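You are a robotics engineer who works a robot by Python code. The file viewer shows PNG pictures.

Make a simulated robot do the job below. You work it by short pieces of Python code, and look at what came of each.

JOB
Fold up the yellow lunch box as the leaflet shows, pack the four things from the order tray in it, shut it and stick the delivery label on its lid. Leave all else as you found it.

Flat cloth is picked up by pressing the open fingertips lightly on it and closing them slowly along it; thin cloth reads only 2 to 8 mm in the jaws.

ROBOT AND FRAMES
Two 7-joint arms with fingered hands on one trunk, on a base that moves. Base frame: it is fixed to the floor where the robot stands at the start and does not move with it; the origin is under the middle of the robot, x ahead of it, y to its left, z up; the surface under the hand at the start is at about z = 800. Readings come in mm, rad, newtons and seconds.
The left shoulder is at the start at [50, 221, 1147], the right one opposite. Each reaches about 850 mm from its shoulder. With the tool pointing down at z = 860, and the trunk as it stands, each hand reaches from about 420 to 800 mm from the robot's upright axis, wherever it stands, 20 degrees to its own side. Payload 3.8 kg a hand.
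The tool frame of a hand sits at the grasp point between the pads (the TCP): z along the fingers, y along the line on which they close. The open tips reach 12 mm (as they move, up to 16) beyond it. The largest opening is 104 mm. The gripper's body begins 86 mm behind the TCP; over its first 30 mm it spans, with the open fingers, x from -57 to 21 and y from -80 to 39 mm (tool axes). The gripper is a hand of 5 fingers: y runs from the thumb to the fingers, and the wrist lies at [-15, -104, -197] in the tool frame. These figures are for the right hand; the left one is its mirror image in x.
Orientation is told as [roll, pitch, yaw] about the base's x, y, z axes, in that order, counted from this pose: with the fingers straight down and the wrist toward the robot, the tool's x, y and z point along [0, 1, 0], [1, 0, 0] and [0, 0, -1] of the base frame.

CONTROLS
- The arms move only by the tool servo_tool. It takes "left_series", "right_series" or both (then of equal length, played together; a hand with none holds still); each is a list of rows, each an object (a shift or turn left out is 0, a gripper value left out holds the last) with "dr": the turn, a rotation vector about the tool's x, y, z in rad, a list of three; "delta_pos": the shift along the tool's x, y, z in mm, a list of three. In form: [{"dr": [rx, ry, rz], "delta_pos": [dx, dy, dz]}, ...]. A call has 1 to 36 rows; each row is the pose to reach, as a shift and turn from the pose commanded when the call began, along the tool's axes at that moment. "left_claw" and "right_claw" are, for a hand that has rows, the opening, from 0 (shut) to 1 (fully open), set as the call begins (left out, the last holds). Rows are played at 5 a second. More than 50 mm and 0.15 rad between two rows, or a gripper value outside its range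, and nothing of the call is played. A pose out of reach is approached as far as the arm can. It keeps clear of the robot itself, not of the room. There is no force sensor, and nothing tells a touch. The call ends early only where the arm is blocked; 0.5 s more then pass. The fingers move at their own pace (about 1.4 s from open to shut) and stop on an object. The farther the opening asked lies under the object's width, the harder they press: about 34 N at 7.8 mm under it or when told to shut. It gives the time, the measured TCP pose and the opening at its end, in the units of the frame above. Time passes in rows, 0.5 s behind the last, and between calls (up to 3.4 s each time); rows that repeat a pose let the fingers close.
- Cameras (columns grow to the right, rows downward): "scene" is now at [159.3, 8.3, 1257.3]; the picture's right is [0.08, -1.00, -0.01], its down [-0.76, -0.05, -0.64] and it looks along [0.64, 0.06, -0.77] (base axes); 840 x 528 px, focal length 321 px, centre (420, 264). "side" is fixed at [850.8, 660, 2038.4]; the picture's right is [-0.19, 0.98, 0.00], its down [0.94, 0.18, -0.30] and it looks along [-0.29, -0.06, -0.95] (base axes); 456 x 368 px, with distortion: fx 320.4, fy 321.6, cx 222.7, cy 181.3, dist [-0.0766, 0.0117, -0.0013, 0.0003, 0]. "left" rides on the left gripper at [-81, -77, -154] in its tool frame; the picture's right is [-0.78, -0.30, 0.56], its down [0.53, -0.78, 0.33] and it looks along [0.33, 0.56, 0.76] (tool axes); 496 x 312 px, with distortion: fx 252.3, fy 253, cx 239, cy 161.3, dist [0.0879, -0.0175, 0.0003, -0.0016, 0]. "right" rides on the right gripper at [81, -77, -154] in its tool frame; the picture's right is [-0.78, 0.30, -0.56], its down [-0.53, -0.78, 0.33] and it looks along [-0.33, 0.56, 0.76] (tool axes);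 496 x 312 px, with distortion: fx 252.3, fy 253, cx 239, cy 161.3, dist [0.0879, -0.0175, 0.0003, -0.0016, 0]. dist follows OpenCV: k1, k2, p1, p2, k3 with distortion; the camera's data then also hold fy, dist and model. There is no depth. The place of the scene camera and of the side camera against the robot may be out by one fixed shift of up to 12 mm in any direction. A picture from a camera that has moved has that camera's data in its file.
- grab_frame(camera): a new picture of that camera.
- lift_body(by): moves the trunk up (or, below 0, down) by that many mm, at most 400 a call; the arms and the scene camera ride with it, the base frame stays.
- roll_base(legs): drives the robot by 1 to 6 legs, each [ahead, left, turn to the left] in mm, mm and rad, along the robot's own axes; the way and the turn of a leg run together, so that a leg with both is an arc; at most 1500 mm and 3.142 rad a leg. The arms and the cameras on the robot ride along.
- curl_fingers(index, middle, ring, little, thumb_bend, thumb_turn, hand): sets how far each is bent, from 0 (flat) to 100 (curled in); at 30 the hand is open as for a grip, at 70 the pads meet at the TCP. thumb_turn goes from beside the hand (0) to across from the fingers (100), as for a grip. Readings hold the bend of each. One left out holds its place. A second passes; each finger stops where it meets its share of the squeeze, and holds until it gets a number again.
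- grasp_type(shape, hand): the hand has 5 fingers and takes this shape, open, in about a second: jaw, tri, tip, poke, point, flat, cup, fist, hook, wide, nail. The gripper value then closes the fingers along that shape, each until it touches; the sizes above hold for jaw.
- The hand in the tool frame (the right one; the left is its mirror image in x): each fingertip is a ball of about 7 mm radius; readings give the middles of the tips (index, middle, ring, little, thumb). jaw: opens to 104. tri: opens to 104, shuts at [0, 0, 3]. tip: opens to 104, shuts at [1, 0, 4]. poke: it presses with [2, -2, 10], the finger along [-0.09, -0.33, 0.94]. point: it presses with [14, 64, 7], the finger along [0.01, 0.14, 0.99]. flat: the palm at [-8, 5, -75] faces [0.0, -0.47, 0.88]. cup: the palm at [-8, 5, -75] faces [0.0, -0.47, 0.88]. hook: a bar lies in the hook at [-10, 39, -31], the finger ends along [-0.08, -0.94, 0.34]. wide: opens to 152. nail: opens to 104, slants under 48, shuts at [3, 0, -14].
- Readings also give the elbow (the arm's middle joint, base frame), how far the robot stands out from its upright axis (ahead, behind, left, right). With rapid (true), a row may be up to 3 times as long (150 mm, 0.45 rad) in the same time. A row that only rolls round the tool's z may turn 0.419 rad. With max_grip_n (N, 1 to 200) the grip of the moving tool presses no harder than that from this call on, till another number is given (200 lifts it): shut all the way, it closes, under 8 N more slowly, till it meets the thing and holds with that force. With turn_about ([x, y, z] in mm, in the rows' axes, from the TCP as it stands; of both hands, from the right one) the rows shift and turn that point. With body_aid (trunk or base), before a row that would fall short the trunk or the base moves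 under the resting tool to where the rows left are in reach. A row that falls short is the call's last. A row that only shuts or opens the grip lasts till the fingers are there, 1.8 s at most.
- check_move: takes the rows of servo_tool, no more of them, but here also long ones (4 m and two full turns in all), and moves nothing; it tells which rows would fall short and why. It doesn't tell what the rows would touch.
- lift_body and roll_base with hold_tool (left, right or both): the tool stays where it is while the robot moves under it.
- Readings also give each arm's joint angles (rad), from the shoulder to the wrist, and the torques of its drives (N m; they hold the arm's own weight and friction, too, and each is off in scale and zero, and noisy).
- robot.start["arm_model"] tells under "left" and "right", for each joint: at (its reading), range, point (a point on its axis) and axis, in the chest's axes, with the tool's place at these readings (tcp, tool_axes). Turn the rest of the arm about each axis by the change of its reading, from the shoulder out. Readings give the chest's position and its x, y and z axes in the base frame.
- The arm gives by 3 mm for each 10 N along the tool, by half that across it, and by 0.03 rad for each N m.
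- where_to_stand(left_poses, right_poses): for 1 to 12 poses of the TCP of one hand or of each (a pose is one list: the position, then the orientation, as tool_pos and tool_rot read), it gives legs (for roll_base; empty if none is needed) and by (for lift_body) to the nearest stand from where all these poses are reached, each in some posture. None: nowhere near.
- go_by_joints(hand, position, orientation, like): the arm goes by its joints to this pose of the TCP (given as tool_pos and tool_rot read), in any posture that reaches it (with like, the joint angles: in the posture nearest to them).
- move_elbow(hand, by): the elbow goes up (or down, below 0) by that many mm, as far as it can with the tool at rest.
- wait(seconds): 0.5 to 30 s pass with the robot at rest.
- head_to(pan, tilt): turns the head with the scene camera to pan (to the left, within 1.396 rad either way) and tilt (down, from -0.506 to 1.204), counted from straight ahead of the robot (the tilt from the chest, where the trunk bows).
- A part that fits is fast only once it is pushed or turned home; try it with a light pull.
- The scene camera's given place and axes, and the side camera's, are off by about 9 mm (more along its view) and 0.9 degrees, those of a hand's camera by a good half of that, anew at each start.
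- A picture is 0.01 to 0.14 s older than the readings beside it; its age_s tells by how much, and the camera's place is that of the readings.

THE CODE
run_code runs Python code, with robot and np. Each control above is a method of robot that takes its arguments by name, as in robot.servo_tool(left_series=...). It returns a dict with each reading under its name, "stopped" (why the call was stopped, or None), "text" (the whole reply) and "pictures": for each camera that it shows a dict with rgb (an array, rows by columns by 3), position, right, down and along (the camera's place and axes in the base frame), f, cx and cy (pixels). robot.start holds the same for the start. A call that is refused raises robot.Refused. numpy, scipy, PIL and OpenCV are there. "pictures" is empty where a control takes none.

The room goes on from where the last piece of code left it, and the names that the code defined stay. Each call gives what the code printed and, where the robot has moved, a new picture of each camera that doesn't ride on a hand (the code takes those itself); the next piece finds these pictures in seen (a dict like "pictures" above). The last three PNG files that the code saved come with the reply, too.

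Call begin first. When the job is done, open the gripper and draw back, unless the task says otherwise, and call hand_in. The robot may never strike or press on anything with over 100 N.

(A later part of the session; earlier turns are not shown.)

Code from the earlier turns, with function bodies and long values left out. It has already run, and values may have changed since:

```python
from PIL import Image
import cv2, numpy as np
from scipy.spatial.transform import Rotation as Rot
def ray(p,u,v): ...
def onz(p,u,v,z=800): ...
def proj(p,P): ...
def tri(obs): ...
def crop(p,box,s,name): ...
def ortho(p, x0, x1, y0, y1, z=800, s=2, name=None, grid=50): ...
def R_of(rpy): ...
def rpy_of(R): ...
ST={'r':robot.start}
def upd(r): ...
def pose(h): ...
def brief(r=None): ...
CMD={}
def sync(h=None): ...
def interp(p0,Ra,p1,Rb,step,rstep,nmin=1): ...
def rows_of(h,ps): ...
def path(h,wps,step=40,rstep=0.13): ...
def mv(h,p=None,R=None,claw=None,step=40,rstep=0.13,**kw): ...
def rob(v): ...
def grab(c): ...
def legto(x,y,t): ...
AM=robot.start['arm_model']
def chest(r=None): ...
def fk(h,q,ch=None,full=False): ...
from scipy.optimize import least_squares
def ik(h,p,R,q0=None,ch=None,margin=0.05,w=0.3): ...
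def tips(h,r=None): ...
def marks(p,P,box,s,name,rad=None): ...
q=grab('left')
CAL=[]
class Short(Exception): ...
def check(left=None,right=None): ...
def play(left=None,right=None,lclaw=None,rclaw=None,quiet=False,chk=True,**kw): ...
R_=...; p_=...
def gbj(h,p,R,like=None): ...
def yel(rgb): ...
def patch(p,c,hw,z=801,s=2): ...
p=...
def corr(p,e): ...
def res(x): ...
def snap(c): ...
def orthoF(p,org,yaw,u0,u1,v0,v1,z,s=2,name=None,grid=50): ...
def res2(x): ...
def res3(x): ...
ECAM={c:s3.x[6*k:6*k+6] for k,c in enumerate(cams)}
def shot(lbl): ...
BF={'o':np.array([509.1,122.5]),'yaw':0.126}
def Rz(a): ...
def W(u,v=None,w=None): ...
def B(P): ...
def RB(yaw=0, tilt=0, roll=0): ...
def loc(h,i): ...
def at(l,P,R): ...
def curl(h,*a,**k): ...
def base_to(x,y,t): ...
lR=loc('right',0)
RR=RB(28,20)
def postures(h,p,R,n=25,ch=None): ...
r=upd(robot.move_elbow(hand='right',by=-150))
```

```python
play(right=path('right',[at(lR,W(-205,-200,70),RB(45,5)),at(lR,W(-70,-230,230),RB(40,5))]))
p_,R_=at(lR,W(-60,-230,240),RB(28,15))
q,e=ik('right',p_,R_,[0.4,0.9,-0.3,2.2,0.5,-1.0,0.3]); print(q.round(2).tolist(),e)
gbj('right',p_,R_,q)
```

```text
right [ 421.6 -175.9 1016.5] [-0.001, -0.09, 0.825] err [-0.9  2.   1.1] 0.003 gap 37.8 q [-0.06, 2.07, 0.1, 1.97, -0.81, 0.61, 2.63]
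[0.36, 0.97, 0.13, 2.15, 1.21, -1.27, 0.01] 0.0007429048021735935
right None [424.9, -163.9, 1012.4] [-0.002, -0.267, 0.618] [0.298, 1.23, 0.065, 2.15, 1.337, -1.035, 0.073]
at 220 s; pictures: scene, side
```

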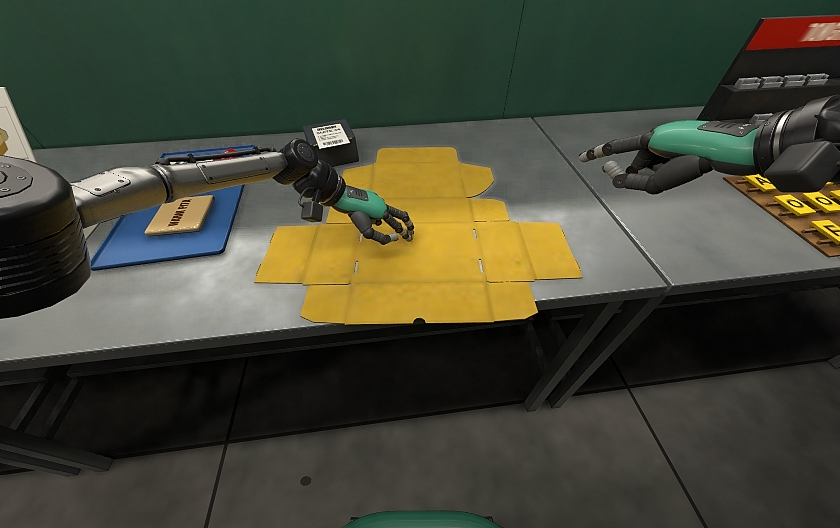

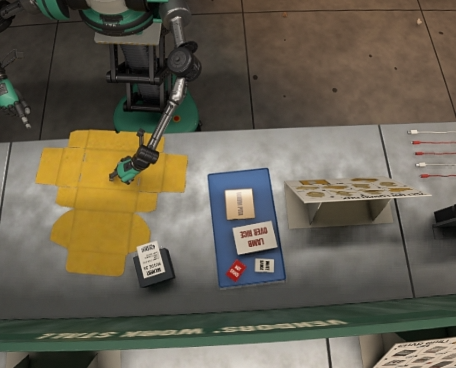

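```python
RR=RB(33,18); lR=loc('right',0)
play(right=path('right',[at(lR,W(-110,-150,70),RR),at(lR,W(-195,-115,35),RR)]))
print(ST['r']['right_elbow'])
play(right=path('right',[at(lR,W(-198,-115,-20),RR),at(lR,W(-160,-90,-22),RR)],step=15))
def arc_front(th,r=76,off=8,v=-90):
    t=np.radians(th); return W(-85-r*np.cos(t)-off*np.sin(t),v,r*np.sin(t)-off*np.cos(t)+1)
play(right=path('right',[at(lR,arc_front(t),RR) for t in range(0,46,5)],step=8))
p=snap('scene'); crop(p,(240,130,640,400),3,'a.png')
```

```text
right [279.4 -72.5 803.2] [-0.001, -0.314, 0.702] err [-1.4 -2.5 -0. ] 0.001 gap 37.8 q [-0.48, 0.86, -0.02, 2.44, 0.58, -0.63, 0.08]
[-84.4, -394.6, 977.3]
right [311.1 -41.5 746.1] [0.002, -0.311, 0.702] err [-1.2 -0.7 -0.1] 0.004 gap 37.8 q [-0.24, 0.72, -0.28, 2.2, 0.5, -0.61, 0.01]
right [325.  -36.8 817.8] [0.0, -0.311, 0.704] err [-2.8  2.   0.5] 0.004 gap 38.0 q [-0.15, 0.74, -0.21, 2.34, 0.57, -0.82, 0.07]
at 226 s; pictures: scene, side, a.png
```

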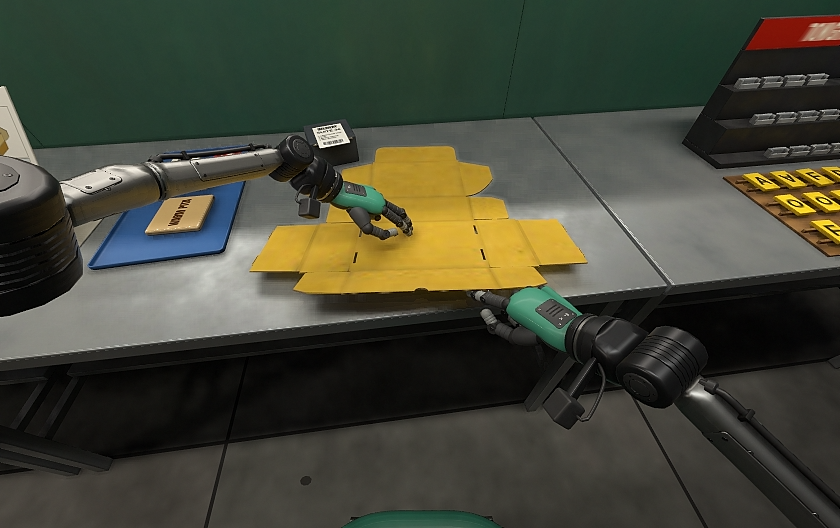

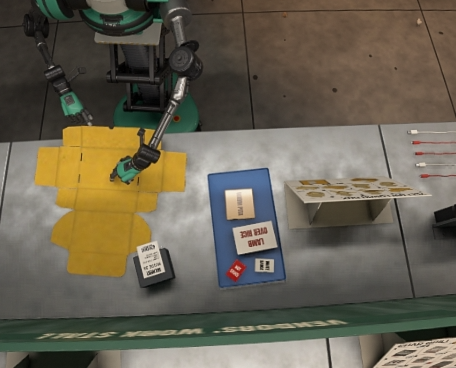

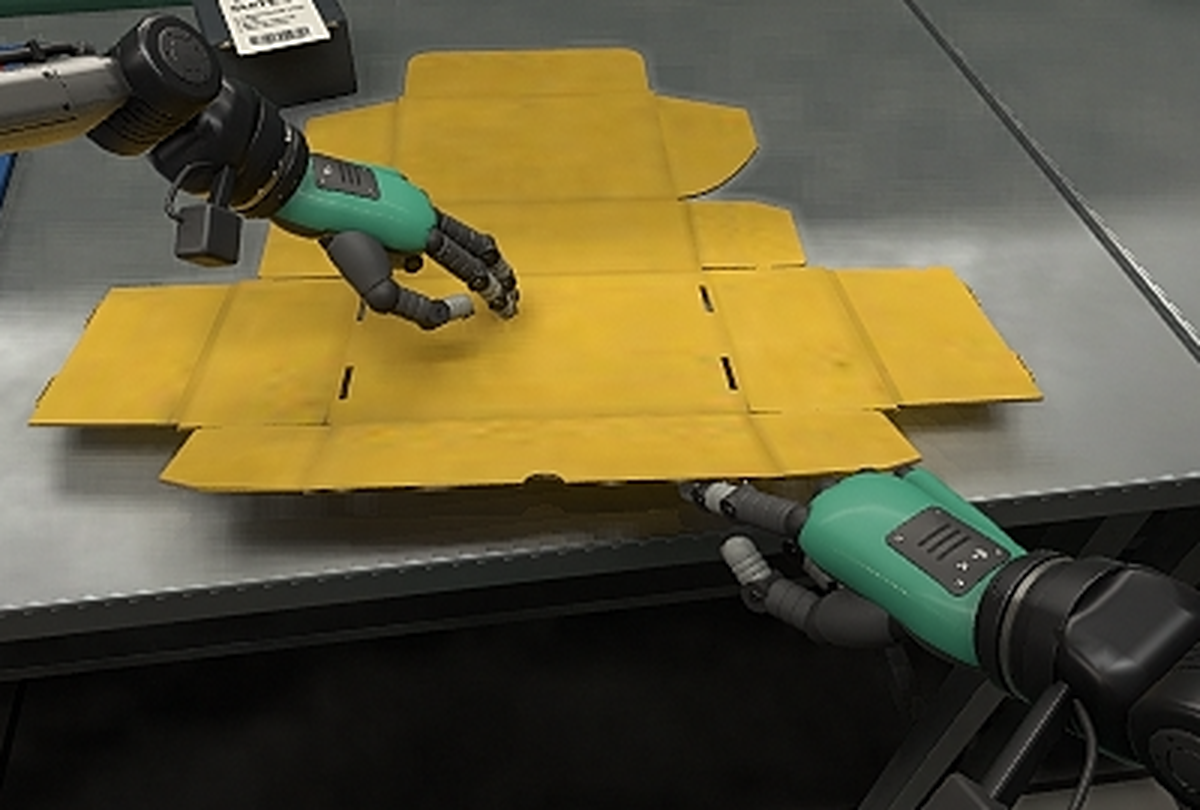

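```python
r=ST['r']; print(B(tips('left')[:2]),B(pose('left')[0])-B(CMD['left'][0]),r['left_bend'],r['left_joint torques'],r['right_joint torques'],r['right_bend'],B(tips('right')[0]))
play(right=path('right',[at(lR,arc_front(t),RR) for t in range(40,-1,-10)]+[at(lR,W(-160,-90,-22),RR)],step=12))
R=RB(-75); lL=loc('left',1)
mv('left',*at(lL,W(40,20,25),R),quiet=True)
mv('left',*at(lL,W(-40,-20,25),R),quiet=True)
p=snap('scene'); orthoF(p,BF['o'],BF['yaw'],-200,450,-340,340,803,s=1.6,name='a.png')
r=ST['r']; print(B(tips('left')),r['left_joint torques'],r['right_joint torques'])
```

```text
[[31.1 18.3 18.2]
 [49.7 18.1 13.5]] [ 0.3 -0.2  9.7] [21.0, 18.0, 100.0, 100.0, 100.0, 19.0] [7.58, -1.25, -0.1, 0.77, -1.01, -1.58, -0.16] [6.78, 4.12, 5.02, 6.79, 0.23, 1.76, 0.09] [12.0, 100.0, 100.0, 100.0, 100.0, 81.0] [-147.6  -83.6   50.7]
right [310.3 -38.9 747.1] [0.002, -0.313, 0.702] err [-2.   1.9  0.9] 0.002 gap 45.7 q [-0.25, 0.71, -0.27, 2.21, 0.5, -0.61, 0.01]
[[-64.4 -19.   32.4]
 [-46.  -16.8  27.9]
 [-53.8  69.6  91.5]
 [-42.7  72.9  95.8]
 [-99.1   7.3  70.7]] [13.04, -1.55, 5.0, -1.83, 0.29, 0.53, -0.06] [3.87, 4.06, 3.71, 6.56, 0.21, 1.08, 0.02]
at 231 s; pictures: scene, side, a.png
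```

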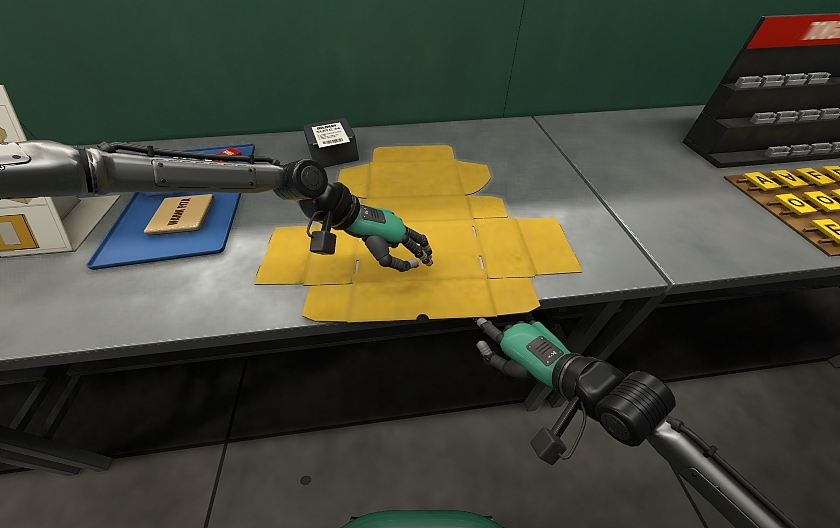

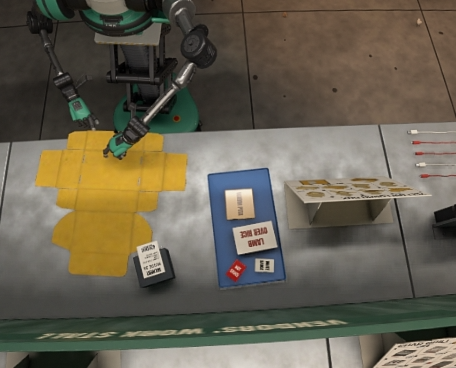

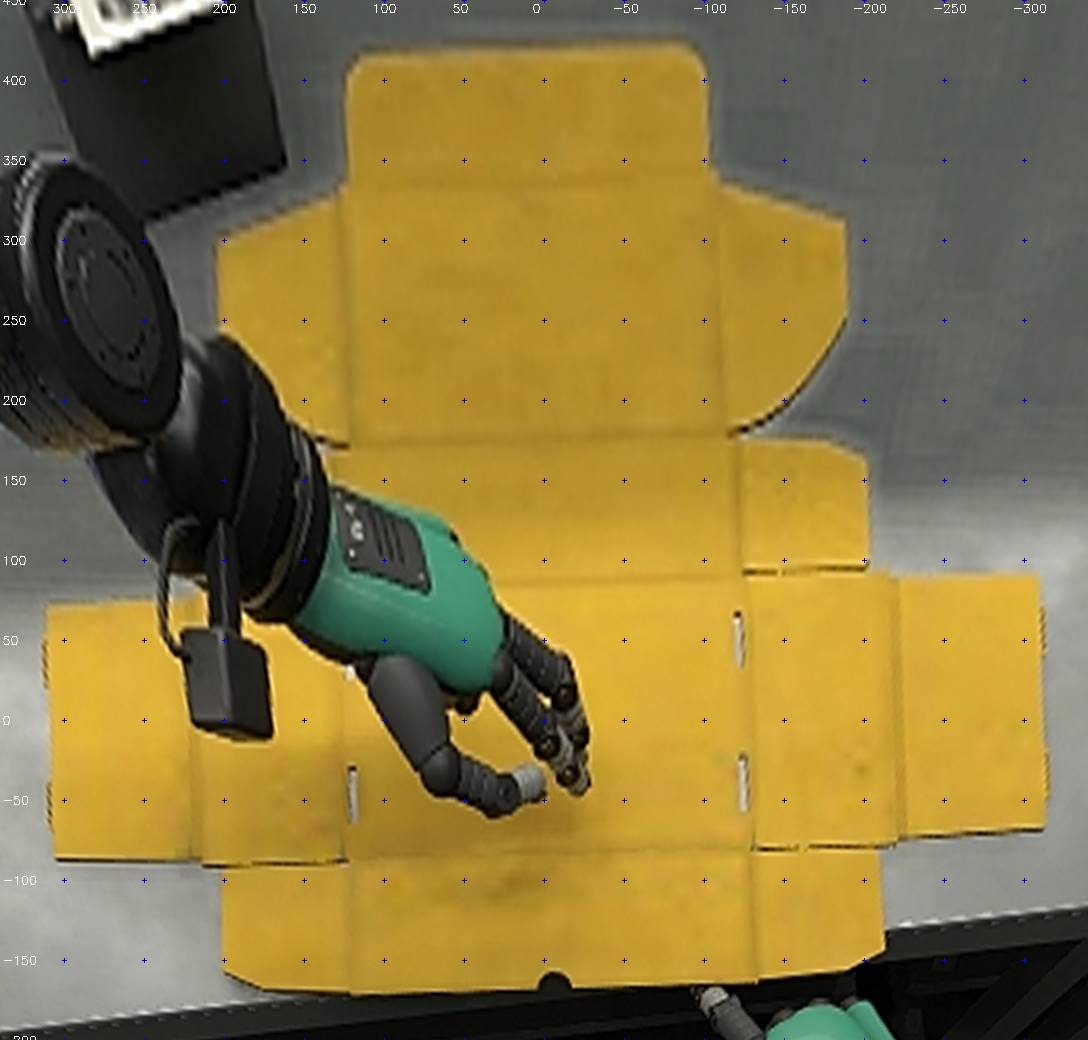

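```python
# flat-coordinate model (u forward, v left); each panel: parent, hinge point, outward dir, polygon
def mir(poly): return [(u,-v) for u,v in poly][::-1]
PAN={}
PAN['base']=(None,None,None,[(-85.5,-129),(85,-129),(85,129),(-85.5,129)])
PAN['F']=('base',(-85.5,0),(-1,0),[(-85.5,-126),(-85.5,126),(-174,126),(-174,11),(-166,7),(-163,0),(-166,-7),(-174,-11),(-174,-126)])
PAN['K']=('base',(85,0),(1,0),[(85,-126),(173.5,-126),(173.5,126),(85,126)])
PAN['D']=('K',(173.5,0),(1,0),[(173.5,-118),(337,-118),(337,118),(173.5,118)])
PAN['T']=('D',(337,0),(1,0),[(337,-113),(400,-113),(413,-109),(419,-96),(419,96),(413,109),(400,113),(337,113)])
for sd,sg in(('l',1),('r',-1)):
    f=(lambda P:P) if sg>0 else mir
    PAN['Fe'+sd]=('F',(0,126*sg),(0,sg),f([(-89,126),(-89,201),(-94,206),(-157,206),(-169,181),(-172,126)]))
    PAN['Ke'+sd]=('K',(0,126*sg),(0,sg),f([(88,126),(171,126),(167,181),(155,206),(93,206),(88,201)]))
    PAN['O'+sd]=('base',(0,129*sg),(0,sg),f([(-86,129),(86,129),(86,217.5),(-86,217.5)]))
    PAN['S'+sd]=('O'+sd,(0,217.5*sg),(0,sg),f([(-82,217.5),(82,217.5),(82,224.5),(-82,224.5)]))
    PAN['I'+sd]=('S'+sd,(0,224.5*sg),(0,sg),f([(-82,224.5),(82,224.5),(79.5,311),(-79.5,311)]))
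    PAN['De'+sd]=('D',(0,118*sg),(0,sg),f([(176,118),(332,118),(304,198),(245,198),(215,177),(192,156),(180,138)]))
MS={k:0.0 for k in PAN if k!='base'}; MS.update(x=509.1,y=122.5,yaw=np.degrees(0.126),z=802.0,rx=0.,ry=0.)
def frames(m):
    T={}; R=Rz(np.radians(m['yaw']))@Rot.from_euler('xy',[m['rx'],m['ry']],degrees=True).as_matrix(); T['base']=(R,np.array([m['x'],m['y'],m['z']]))
    for k,(par,hp,d,_) in PAN.items():
        if par is None: continue
        Rp,tp=T[par]; ax=np.array([d[1],-d[0],0.]); a=np.radians(m[k]); K=np.array([[0,0,ax[1]],[0,0,-ax[0]],[-ax[1],ax[0],0]])
        Rl=np.eye(3)+np.sin(a)*K+(1-np.cos(a))*K@K; h=np.array([hp[0],hp[1],0.])
        T[k]=(Rp@Rl,tp+Rp@(h-Rl@h))
    return T
def PP(k,u,v,n=0,m=None):
    R,t=frames(m or MS)[k]; return R@np.array([u,v,n],float)+t
def polys(m):
    T=frames(m); return {k:np.c_[np.array(PAN[k][3],float),np.zeros(len(PAN[k][3]))]@T[k][0].T+T[k][1] for k in PAN}
SAMP=[]
for k in PAN:
    P=np.array(PAN[k][3],float)
    for a,b in zip(P,np.roll(P,-1,0)):
        L=np.linalg.norm(b-a); n=max(1,int(L/7))
        for t in (np.arange(n)+0.5)/n: SAMP.append((k,np.r_[a+(b-a)*t,0],np.r_[(b-a)/L,0]))
SK=np.array([s_[0] for s_ in SAMP]); SP=np.array([s_[1] for s_ in SAMP]); SD=np.array([s_[2] for s_ in SAMP]); SI={k:np.where(SK==k)[0] for k in PAN}
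def samples(m):
    T=frames(m); X=np.zeros_like(SP); D=np.zeros_like(SP)
    for k,i in SI.items(): X[i]=SP[i]@T[k][0].T+T[k][1]; D[i]=SD[i]@T[k][0].T
    return X,D
from matplotlib.path import Path as MPath
```

```text
Traceback (most recent call last):
  File "code27", line 42, in <module>
    from matplotlib.path import Path as MPath
ModuleNotFoundError: No module named 'matplotlib'
at 231 s; pictures: none, as the robot has not moved
```

```python
def inpoly(P,poly):
    poly=np.array(poly,float); x,y=P[:,0],P[:,1]; c=np.zeros(len(P),bool)
    for (x1,y1),(x2,y2) in zip(poly,np.roll(poly,-1,0)):
        if y1!=y2: c^=((y1>y)!=(y2>y))&(x<(x2-x1)*(y-y1)/(y2-y1)+x1)
    return c
def visible(p,m,X):
    T=frames(m); vis=np.ones(len(X),bool); o=p['position']
    for k,(R,t) in T.items():
        a=(o-t)@R; b=(X-t)@R; den=a[2]-b[:,2]; s_=a[2]/np.where(np.abs(den)<1e-6,1e-6,den)
        H=a+(b-a)*s_[:,None]; L=np.linalg.norm(b-a,axis=1)
        vis&=~((s_>0)&((1-s_)*L>3)&inpoly(H,PAN[k][3]))
    d=X-o; z=d@p['along']
    return vis&(z>30)&(np.abs(d@p['right'])<1.45*z)&(np.abs(d@p['down'])<1.0*z)
def overlay(p,m=None,box=None,s=3,name=None,extra=None,dots=True):
    m=m or MS; X,D=samples(m); vis=visible(p,m,X); uv=proj(p,X[vis]); H,Wd=p['rgb'].shape[:2]
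    if box is None:
        box=(int(max(0,uv[:,0].min()-35)),int(max(0,uv[:,1].min()-35)),int(min(Wd,uv[:,0].max()+35)),int(min(H,uv[:,1].max()+35)))
        s=min(1400/(box[2]-box[0]),1000/(box[3]-box[1]),5)
    im=np.array(Image.fromarray(p['rgb']).crop(box).resize((int((box[2]-box[0])*s),int((box[3]-box[1])*s)),Image.LANCZOS))
    if dots:
        for c in (uv+0.5-box[:2])*s-0.5: cv2.circle(im,(int(round(c[0])),int(round(c[1]))),1,(0,0,255),-1)
    if extra is not None:
        for c in (proj(p,extra)+0.5-box[:2])*s-0.5: cv2.drawMarker(im,(int(c[0]),int(c[1])),(255,0,0),0,9,1)
    for x in range((box[0]//20+1)*20,box[2],20): cv2.putText(im,str(x),(int((x+.5-box[0])*s)-11,12),0,0.38,(255,255,255),1); cv2.line(im,(int((x+.5-box[0])*s),14),(int((x+.5-box[0])*s),20),(255,255,255),1)
    for y in range((box[1]//20+1)*20,box[3],20): cv2.putText(im,str(y),(8,int((y+.5-box[1])*s)+4),0,0.38,(255,255,255),1); cv2.line(im,(0,int((y+.5-box[1])*s)),(6,int((y+.5-box[1])*s)),(255,255,255),1)
    if name: Image.fromarray(im).save(name)
    return im
from scipy.ndimage import map_coordinates
def fit(pics,keys,m=None,rng=(8,5,3,2),prior=15,verbose=True):
    m=dict(m or MS); x0=np.array([m[k] for k in keys],float); x=x0.copy()
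    for p in pics:
        if 'ch' not in p:
            Y=yel(p['rgb']); g=np.log(p['rgb'][...,:2].astype(np.float32).mean(-1)+15)
            p['ch']=[cv2.GaussianBlur(Y,(0,0),0.7),cv2.GaussianBlur(g,(0,0),0.7)]
    for Rg in rng:
        m.update(zip(keys,x)); X,D=samples(m); data=[]
        for p in pics:
            vis=np.where(visible(p,m,X))[0]; 
            if len(vis)==0: continue
            uv=proj(p,X[vis]); t=proj(p,X[vis]+D[vis])-uv; t/=np.linalg.norm(t,axis=1)[:,None]+1e-9; n=np.c_[-t[:,1],t[:,0]]
            ss=np.arange(-Rg-2,Rg+2.01,0.5); C=uv[:,None]+n[:,None]*ss[None,:,None]
            Y,G=[map_coordinates(c,[C[...,1],C[...,0]],order=1,mode='nearest') for c in p['ch']]
            ym=np.maximum(Y[:,:-8],Y[:,8:]); yn=np.minimum(Y[:,:-8],Y[:,8:])
            g=(np.abs(Y[:,6:-2]-Y[:,2:-6])+0.8*np.abs(G[:,6:-2]-G[:,2:-6])*(yn>0.55))*(ym>0.55)
            sc=ss[4:-4]; j=(np.minimum(g,0.8)*np.exp(-0.5*(sc/(1.2*Rg))**2)+0.05*g).argmax(1); gm=g[np.arange(len(j)),j]
            H,Wd=p['rgb'].shape[:2]
            ok=(gm>0.07)&(uv[:,0]>2)&(uv[:,1]>2)&(uv[:,0]<Wd-2)&(uv[:,1]<H-2)&(np.abs(sc[j])<Rg)
            data.append((p,vis[ok],(uv+n*sc[j][:,None])[ok],n[ok],np.sqrt(np.minimum(gm[ok],0.5)/0.5)))
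        def f(x):
            m.update(zip(keys,x)); X,_=samples(m)
            return np.concatenate([w*((proj(p,X[i])-q)*n).sum(1) for p,i,q,n,w in data if len(i)]+[(x-x0)/prior])
        s_=least_squares(f,x,loss='cauchy',f_scale=max(0.6,Rg/4),max_nfev=12); x=s_.x
    m.update(zip(keys,[float(a) for a in x]))
    if verbose: print({k:round(m[k],1) for k in keys},'med',np.median(np.abs(s_.fun)).round(2))
    return m
def setm(m):
    MS.update(m); BF['o']=np.array([MS['x'],MS['y']]); BF['yaw']=np.radians(MS['yaw'])
pl=corr(CAL[15],ECAM['scene'])
m=fit([pl],['x','y','yaw']); overlay(pl,m,name='b.png')
m=fit([p],['x','y','yaw','F'],m); setm(m); overlay(p,name='a.png');
```

```text
{'x': 508.9, 'y': 121.9, 'yaw': 7.3} med 0.26
{'x': 510.6, 'y': 121.5, 'yaw': 9.0, 'F': 3.7} med 0.2
at 231 s; pictures: b.png, a.png
```

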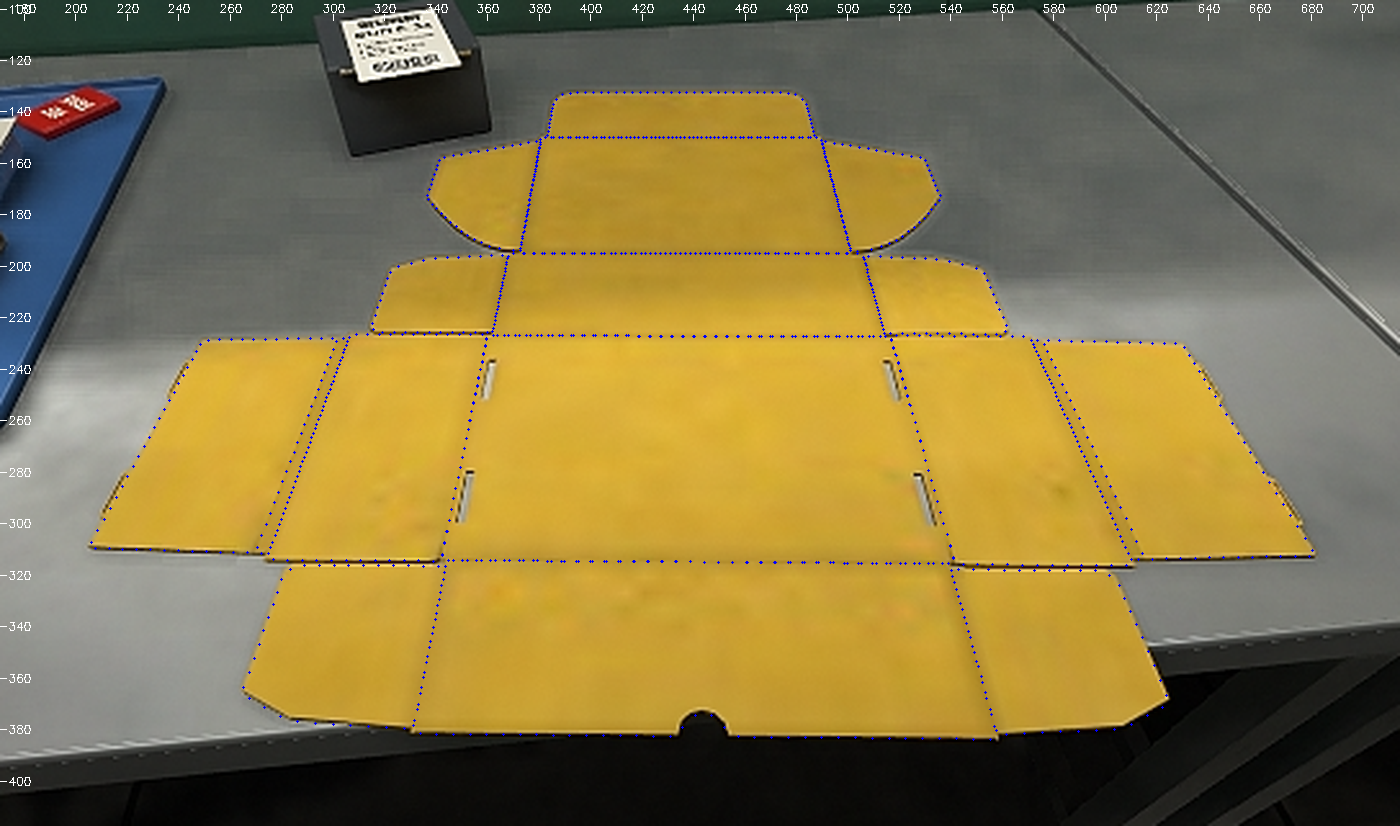

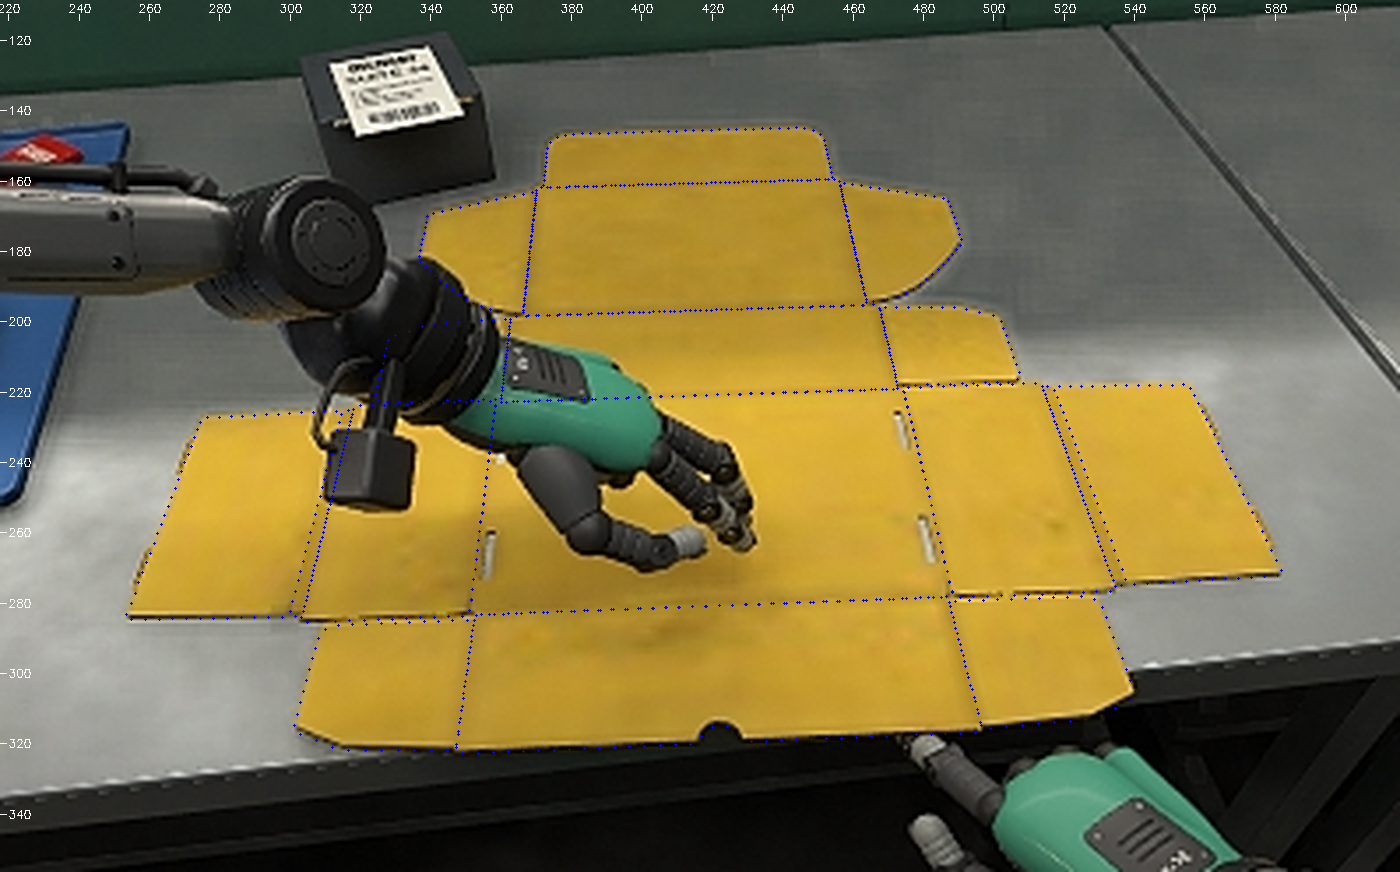

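```python
mv('left',pose('left')[0]+[0,0,30],quiet=True)
upd(robot.grasp_type(shape='jaw',hand='left'))
mv('left',W(-48,-15,40),RB(-88),claw=1.0)
upd(robot.wait(seconds=1)); print(B(tips('left')),ST['r']['left_joint torques'])
for w in (16,11,8):
    r=mv('left',W(-48,-15,w),step=10,quiet=True); print(w,B(tips('left'))[:,2],B(pose('left')[0])-B(CMD['left'][0]),r['left_joint torques'])
RR=RB(28,18); lR=loc('right',0)
play(right=path('right',[at(lR,W(-162,-75,-22),RR)]+[at(lR,arc_front(t,v=-75+t*0.3),RR) for t in range(0,51,5)],step=8))
p=snap('scene'); m=fit([p],['x','y','yaw','F'],dict(MS,F=50)); overlay(p,m,name='a.png'); r=ST['r']; print(B(tips('left'))[:,2],r['left_joint torques'],r['right_joint torques'])
```

```text
left [464.6 101.  841.9] [0.001, 0.001, -1.373] err [-1.   1.9  1.4] 0.005 gap 100.8 q [1.75, 0.32, -1.99, 1.15, 2.36, -0.79, -1.04]
[[-52.6 -72.3  37.6]
 [-35.7 -71.6  37.3]
 [-19.3 -71.8  40.6]
 [ -3.6 -67.5  59.6]
 [-50.9  46.7  39.4]] [14.69, -0.37, 4.64, -1.86, 0.36, 0.5, -0.02]
16 [12.5 12.2 15.5 34.5 14.3] [-3.   0.7  0.3] [15.12, -0.29, 4.38, -1.37, 0.31, 0.54, -0.02]
11 [10.9 10.6 13.9 32.9 12.4] [-0.9  2.7  3.6] [13.11, -0.01, 3.66, -1.28, 0.0, 0.46, -0.04]
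8 [10.1  9.8 13.2 32.2 10.3] [0.2 1.2 5.1] [11.45, -0.64, 2.75, -1.05, -0.23, 0.41, -0.07]
right [316.9  -0.8 811.5] [0.003, -0.306, 0.643] err [-1.4  1.1 -1.5] 0.009 gap 44.7 q [-0.13, 0.54, -0.3, 2.36, 0.34, -0.93, 0.1]
{'x': 501.0, 'y': 122.9, 'yaw': 7.2, 'F': 51.9} med 0.33
[ 9.2  8.8 12.4 31.5  9.3] [10.93, -3.5, 2.15, 0.47, -0.02, -0.68, -0.03] [6.6, 1.02, 2.92, 8.36, 0.12, 1.92, 0.1]
at 242 s; pictures: scene, side, a.png
```

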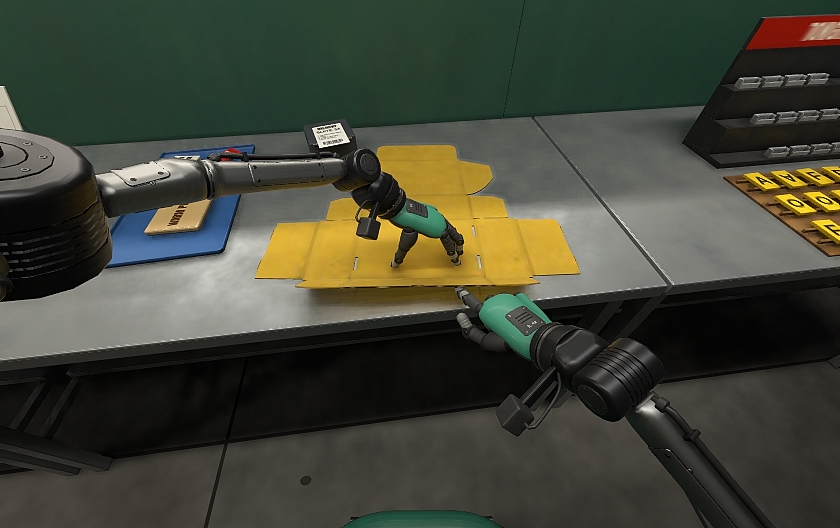

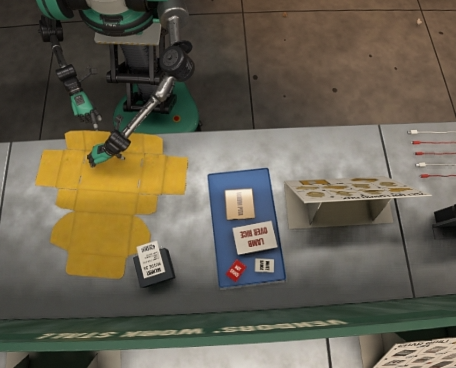

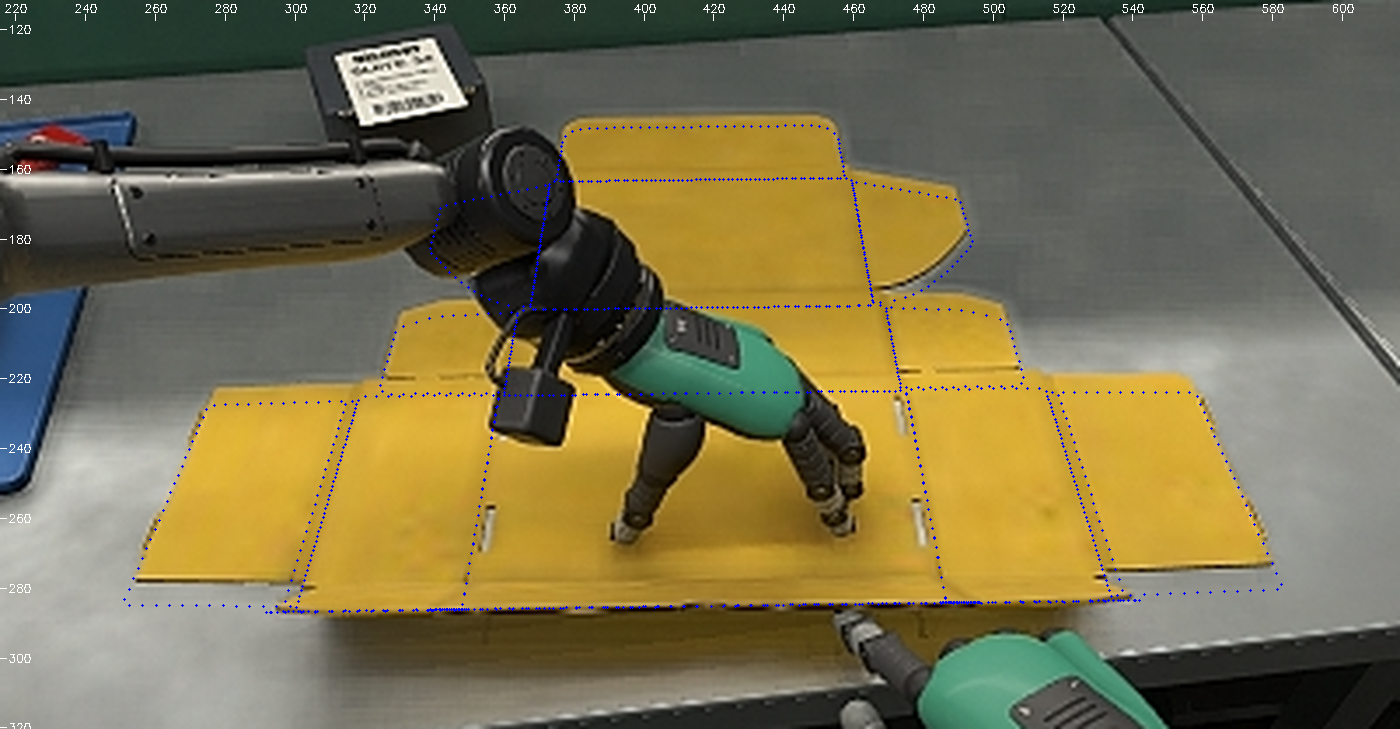

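```python
import inspect
_src=None
def fit(pics,keys,m=None,rng=(8,5,3,2),prior=15,verbose=True,use=None,skip=None):
    m=dict(m or MS); x0=np.array([m[k] for k in keys],float); x=x0.copy()
    U=np.ones(len(SK),bool)
    if use: U=np.isin(SK,use)
    if skip: U&=~np.isin(SK,skip)
    for p in pics:
        if 'ch' not in p:
            Y=yel(p['rgb']); g=np.log(p['rgb'][...,:2].astype(np.float32).mean(-1)+15)
            p['ch']=[cv2.GaussianBlur(Y,(0,0),0.7),cv2.GaussianBlur(g,(0,0),0.7)]
    for Rg in rng:
        m.update(zip(keys,x)); X,D=samples(m); data=[]
        for p in pics:
            vis=np.where(visible(p,m,X)&U)[0]
            if len(vis)==0: continue
            uv=proj(p,X[vis]); t=proj(p,X[vis]+D[vis])-uv; t/=np.linalg.norm(t,axis=1)[:,None]+1e-9; n=np.c_[-t[:,1],t[:,0]]
            ss=np.arange(-Rg-2,Rg+2.01,0.5); C=uv[:,None]+n[:,None]*ss[None,:,None]
            Y,G=[map_coordinates(c,[C[...,1],C[...,0]],order=1,mode='nearest') for c in p['ch']]
            ym=np.maximum(Y[:,:-8],Y[:,8:]); yn=np.minimum(Y[:,:-8],Y[:,8:])
            g=(np.abs(Y[:,6:-2]-Y[:,2:-6])+0.8*np.abs(G[:,6:-2]-G[:,2:-6])*(yn>0.55))*(ym>0.55)
            sc=ss[4:-4]; j=(np.minimum(g,0.8)*np.exp(-0.5*(sc/(1.2*Rg))**2)+0.05*g).argmax(1); gm=g[np.arange(len(j)),j]
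            H,Wd=p['rgb'].shape[:2]
            ok=(gm>0.07)&(uv[:,0]>2)&(uv[:,1]>2)&(uv[:,0]<Wd-2)&(uv[:,1]<H-2)&(np.abs(sc[j])<Rg)
            data.append((p,vis[ok],(uv+n*sc[j][:,None])[ok],n[ok],np.sqrt(np.minimum(gm[ok],0.5)/0.5)))
        def f(x):
            m.update(zip(keys,x)); X,_=samples(m)
            return np.concatenate([w*((proj(p,X[i])-q)*n).sum(1) for p,i,q,n,w in data if len(i)]+[(x-x0)/prior])
        s_=least_squares(f,x,loss='cauchy',f_scale=max(0.6,Rg/4),max_nfev=12); x=s_.x
    m.update(zip(keys,[float(a) for a in x]))
    if verbose: print({k:round(m[k],1) for k in keys},'med',np.median(np.abs(s_.fun)).round(2))
    return m
XY=['x','y','yaw']; FR=['F','Fel','Fer']
m=fit([p],XY,dict(MS,F=50),skip=FR); m=fit([p],['F'],m,use=FR); setm(m)
play(right=path('right',[at(lR,arc_front(t,v=-60+(t-50)*0.4),RR) for t in range(55,86,5)],step=8))
p=snap('scene'); m=fit([p],XY,dict(MS,F=85),skip=FR); m=fit([p],['F'],m,use=FR); setm(m); overlay(p,m,name='a.png'); r=ST['r']; print(B(tips('left'))[:,2],r['left_joint torques'],r['right_joint torques'])
play(right=path('right',[at(lR,arc_front(t,v=-46),RR) for t in range(80,25,-10)],step=12))
p=snap('scene'); m=fit([p],['F'],dict(MS,F=60),use=FR,rng=(20,10,5,2)); overlay(p,m,name='b.png'); r=ST['r']; print(B(tips('left'))[:,2],r['left_joint torques'],r['right_joint torques'])
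```

```text
{'x': 516.5, 'y': 124.7, 'yaw': 7.2} med 0.2
{'F': 43.8} med 0.43
right [358.6  25.5 835.4] [0.004, -0.311, 0.644] err [-1.4  1.2  0.4] 0.005 gap 45.5 q [0.09, 0.45, -0.37, 2.26, 0.35, -1.04, 0.1]
{'x': 518.9, 'y': 125.7, 'yaw': 6.6} med 0.2
{'F': 82.3} med 0.41
[ 8.8  8.4 11.9 31.   9. ] [11.07, -3.21, 2.6, 0.03, 0.02, -0.6, -0.05] [8.46, 0.34, 3.14, 6.86, -0.08, 1.68, 0.06]
right [306.   21.6 790.3] [0.001, -0.31, 0.646] err [-0.8  1.4 -0.7] 0.004 gap 47.5 q [-0.15, 0.48, -0.38, 2.32, 0.22, -0.88, 0.12]
{'F': 49.1} med 0.42
[ 9.3  8.9 12.4 31.5  9.4] [10.8, -2.48, 2.24, -0.04, -0.13, -0.51, -0.05] [3.54, 0.94, 1.73, 7.18, 0.11, 0.87, 0.06]
at 247 s; pictures: scene, side, a.png, b.png
```

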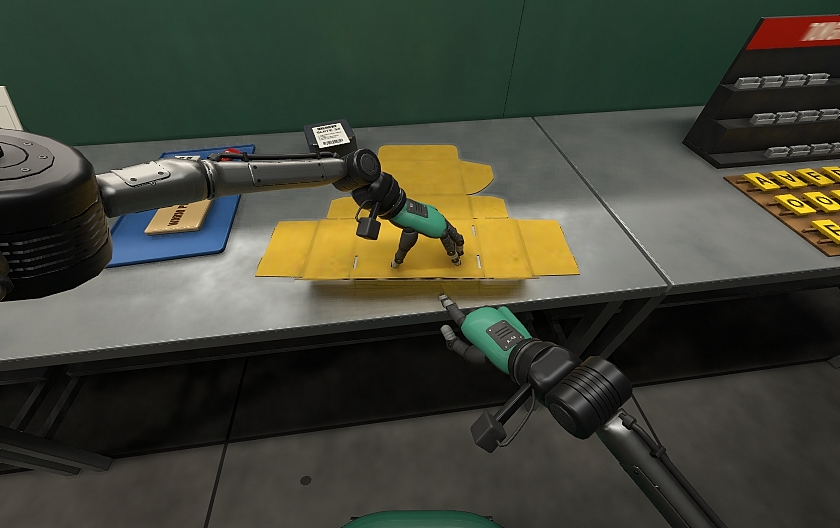

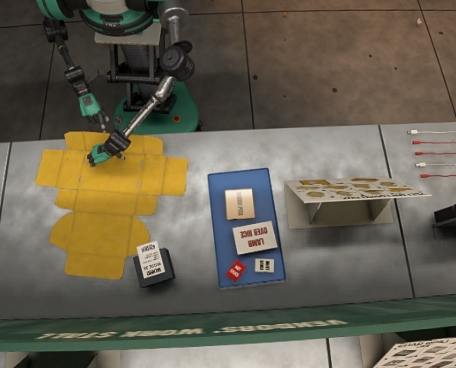

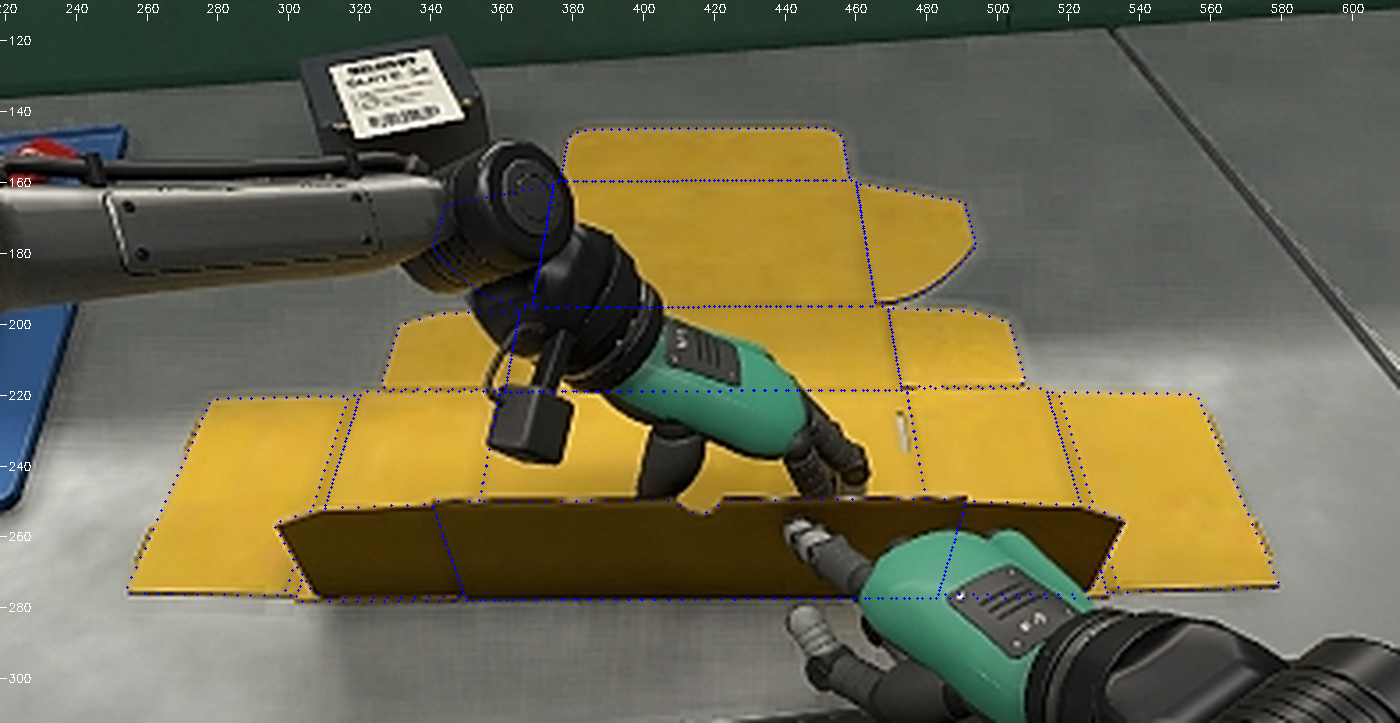

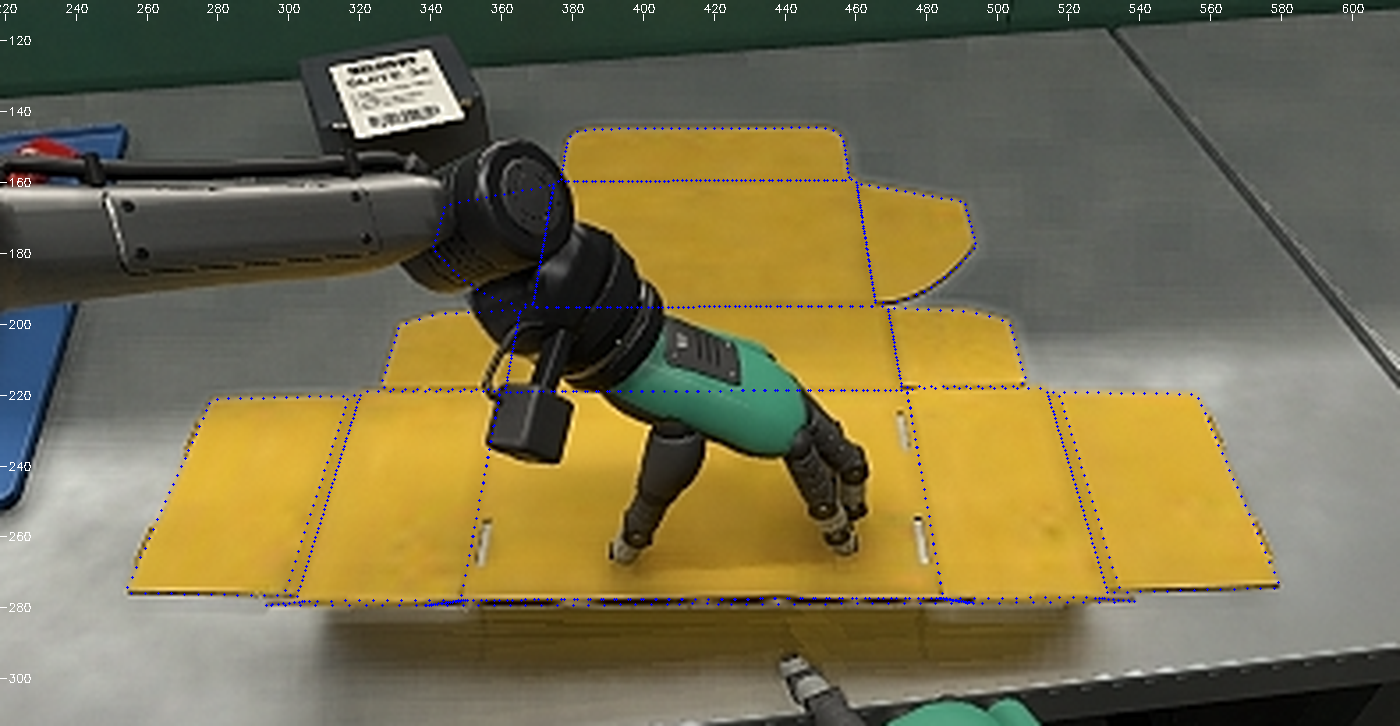

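```python
setm(m)
mv('left',pose('left')[0]+[0,0,25],quiet=True)
play(left=path('left',[(W(-30,150,200),RB(-70))]),right=path('right',[at(lR,W(-170,-100,60),RR),at(lR,W(-90,-200,200),RB(45,10))]))
upd(robot.head_to(pan=0,tilt=1.2)); p=snap('scene'); Image.fromarray(p['rgb']).save('a.png'); PD=p
upd(robot.head_to(pan=0,tilt=0.7))
p=snap('scene'); m=fit([p],XY,skip=FR); m=fit([p],['F'],m,use=FR); setm(m)
print(B(onz(p,533,408,0)),B(onz(p,556,408,0)),[B(onz(p,*q,800)) for q in((0,360),(668,287))])
```

```text
left [ 469.8  273.9 1000.5] [0.002, 0.001, -1.112] err [-2.2  2.6  0. ] 0.005 gap 100.5 q [2.08, 0.73, -2.01, 1.32, 2.37, -1.01, -0.89]
right [ 397.3 -147.4  970.4] [0.007, -0.168, 0.896] err [-1.  -3.5  0.5] 0.010 gap 47.2 q [0.33, 1.07, 0.02, 2.09, 1.46, -1.21, -0.27]
{'x': 518.8, 'y': 125.3, 'yaw': 6.6} med 0.19
{'F': 49.3} med 0.38
[ -70.4 -430.  -800.5] [ -70.8 -517.  -800.5] [array([-245.9,  654.6,   -0.5]), array([-109.2, -464.3,   -0.5])]
at 253 s; pictures: scene, side, a.png
```

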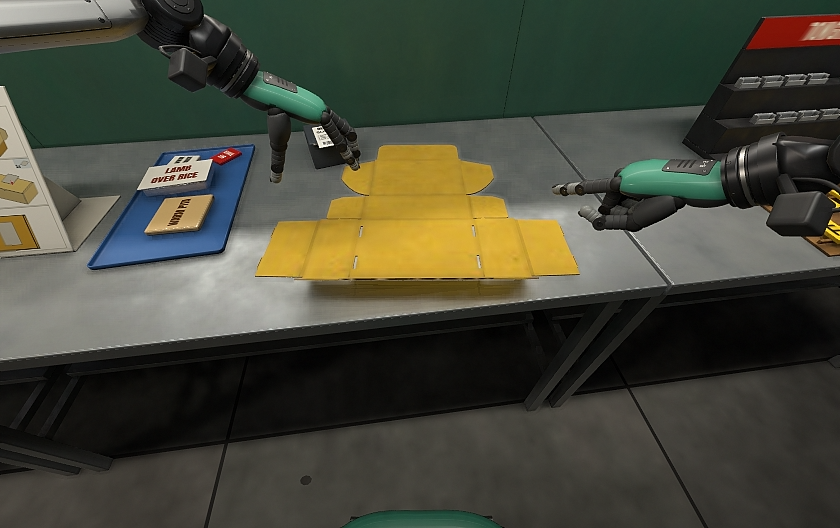

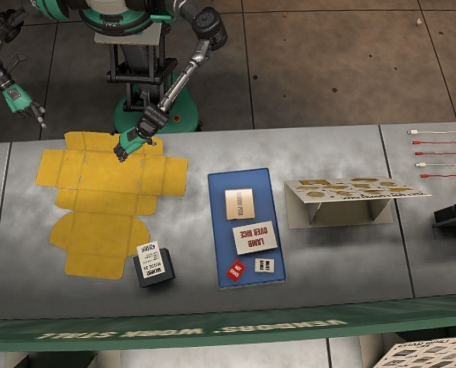

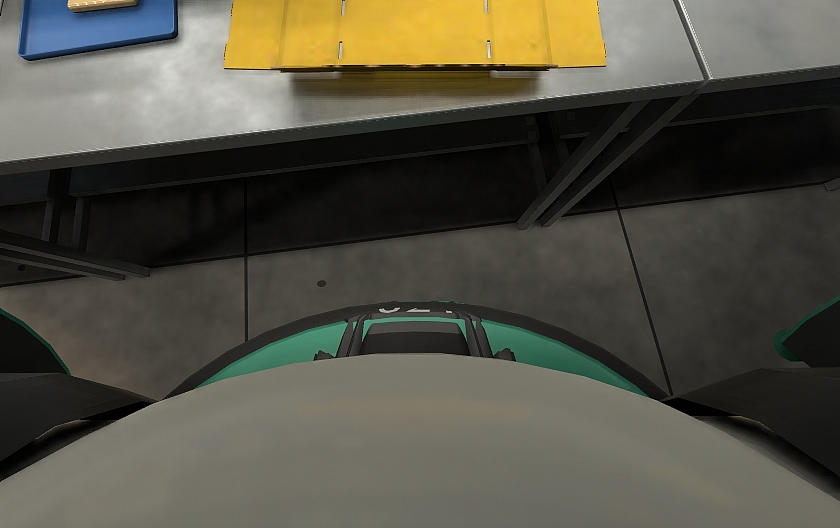

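```python
def stand(u,v,deg):
    P=W(u,v,0); t=BF['yaw']+np.radians(deg)
    for i in range(2):
        base_to(P[0],P[1],t); x,y,th=ST['r']['robot x, y, heading']
        if np.hypot(x-P[0],y-P[1])<15 and abs(th-t)<0.04: break
def look(P=None):
    P=W(20,0,40) if P is None else np.array(P,float)
    cp,cR=chest(); hd=cp+cR@np.array([90,0,170.]); d=cR.T@(P-hd)
    upd(robot.head_to(pan=float(np.clip(np.arctan2(d[1],d[0]),-1.39,1.39)),tilt=float(np.clip(np.arctan2(-d[2],np.hypot(d[0],d[1])),-0.5,1.2))))
stand(-490,-170,30); look(W(60,0,40))
p=snap('scene'); m=fit([p],XY,skip=FR); m=fit([p],['F'],m,use=FR); setm(m)
mv('left',W(-125,0,110),RB(-80))
print(ST['r']['left_elbow'])
curl('right',10,100,100,100,100,100)
lR=loc('right',0); RR=RB(90,20)
mv('right',*at(lR,W(150,-330,130),RR)); print(ST['r']['right_elbow'])
p=snap('scene'); overlay(p,name='a.png');
```

```text
base [85.8, -56.8, 0.659] None
base [48.2, -96.3, 0.638] None
{'x': 519.3, 'y': 126.5, 'yaw': 6.6} med 0.2
{'F': 51.8} med 0.39
left [395.2 109.6 909.7] [-0.001, 0.006, -1.281] err [ 0.  -2.5 -0.8] 0.006 gap 100.5 q [1.95, 0.5, -1.98, 1.78, 2.29, -0.82, -1.01]
[100.2, 354.8, 1210.2]
right [10.0, 100.0, 100.0, 100.0, 100.0, 93.0] [[11.0, 86.3, -12.8], [-9.8, -6.5, -57.1], [-25.6, -9.7, -62.6], [-37.1, -10.1, -66.6], [11.5, 36.1, -34.2]]
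right [ 723.3 -258.6  885.7] [-0.005, -0.353, 1.685] err [-2.9  0.4 -3.3] 0.007 gap 38.4 q [0.43, 1.04, 0.2, 0.97, 1.86, -1.69, -1.54]
[428.0, -412.8, 1023.5]
at 263 s; pictures: scene, side, a.png
```

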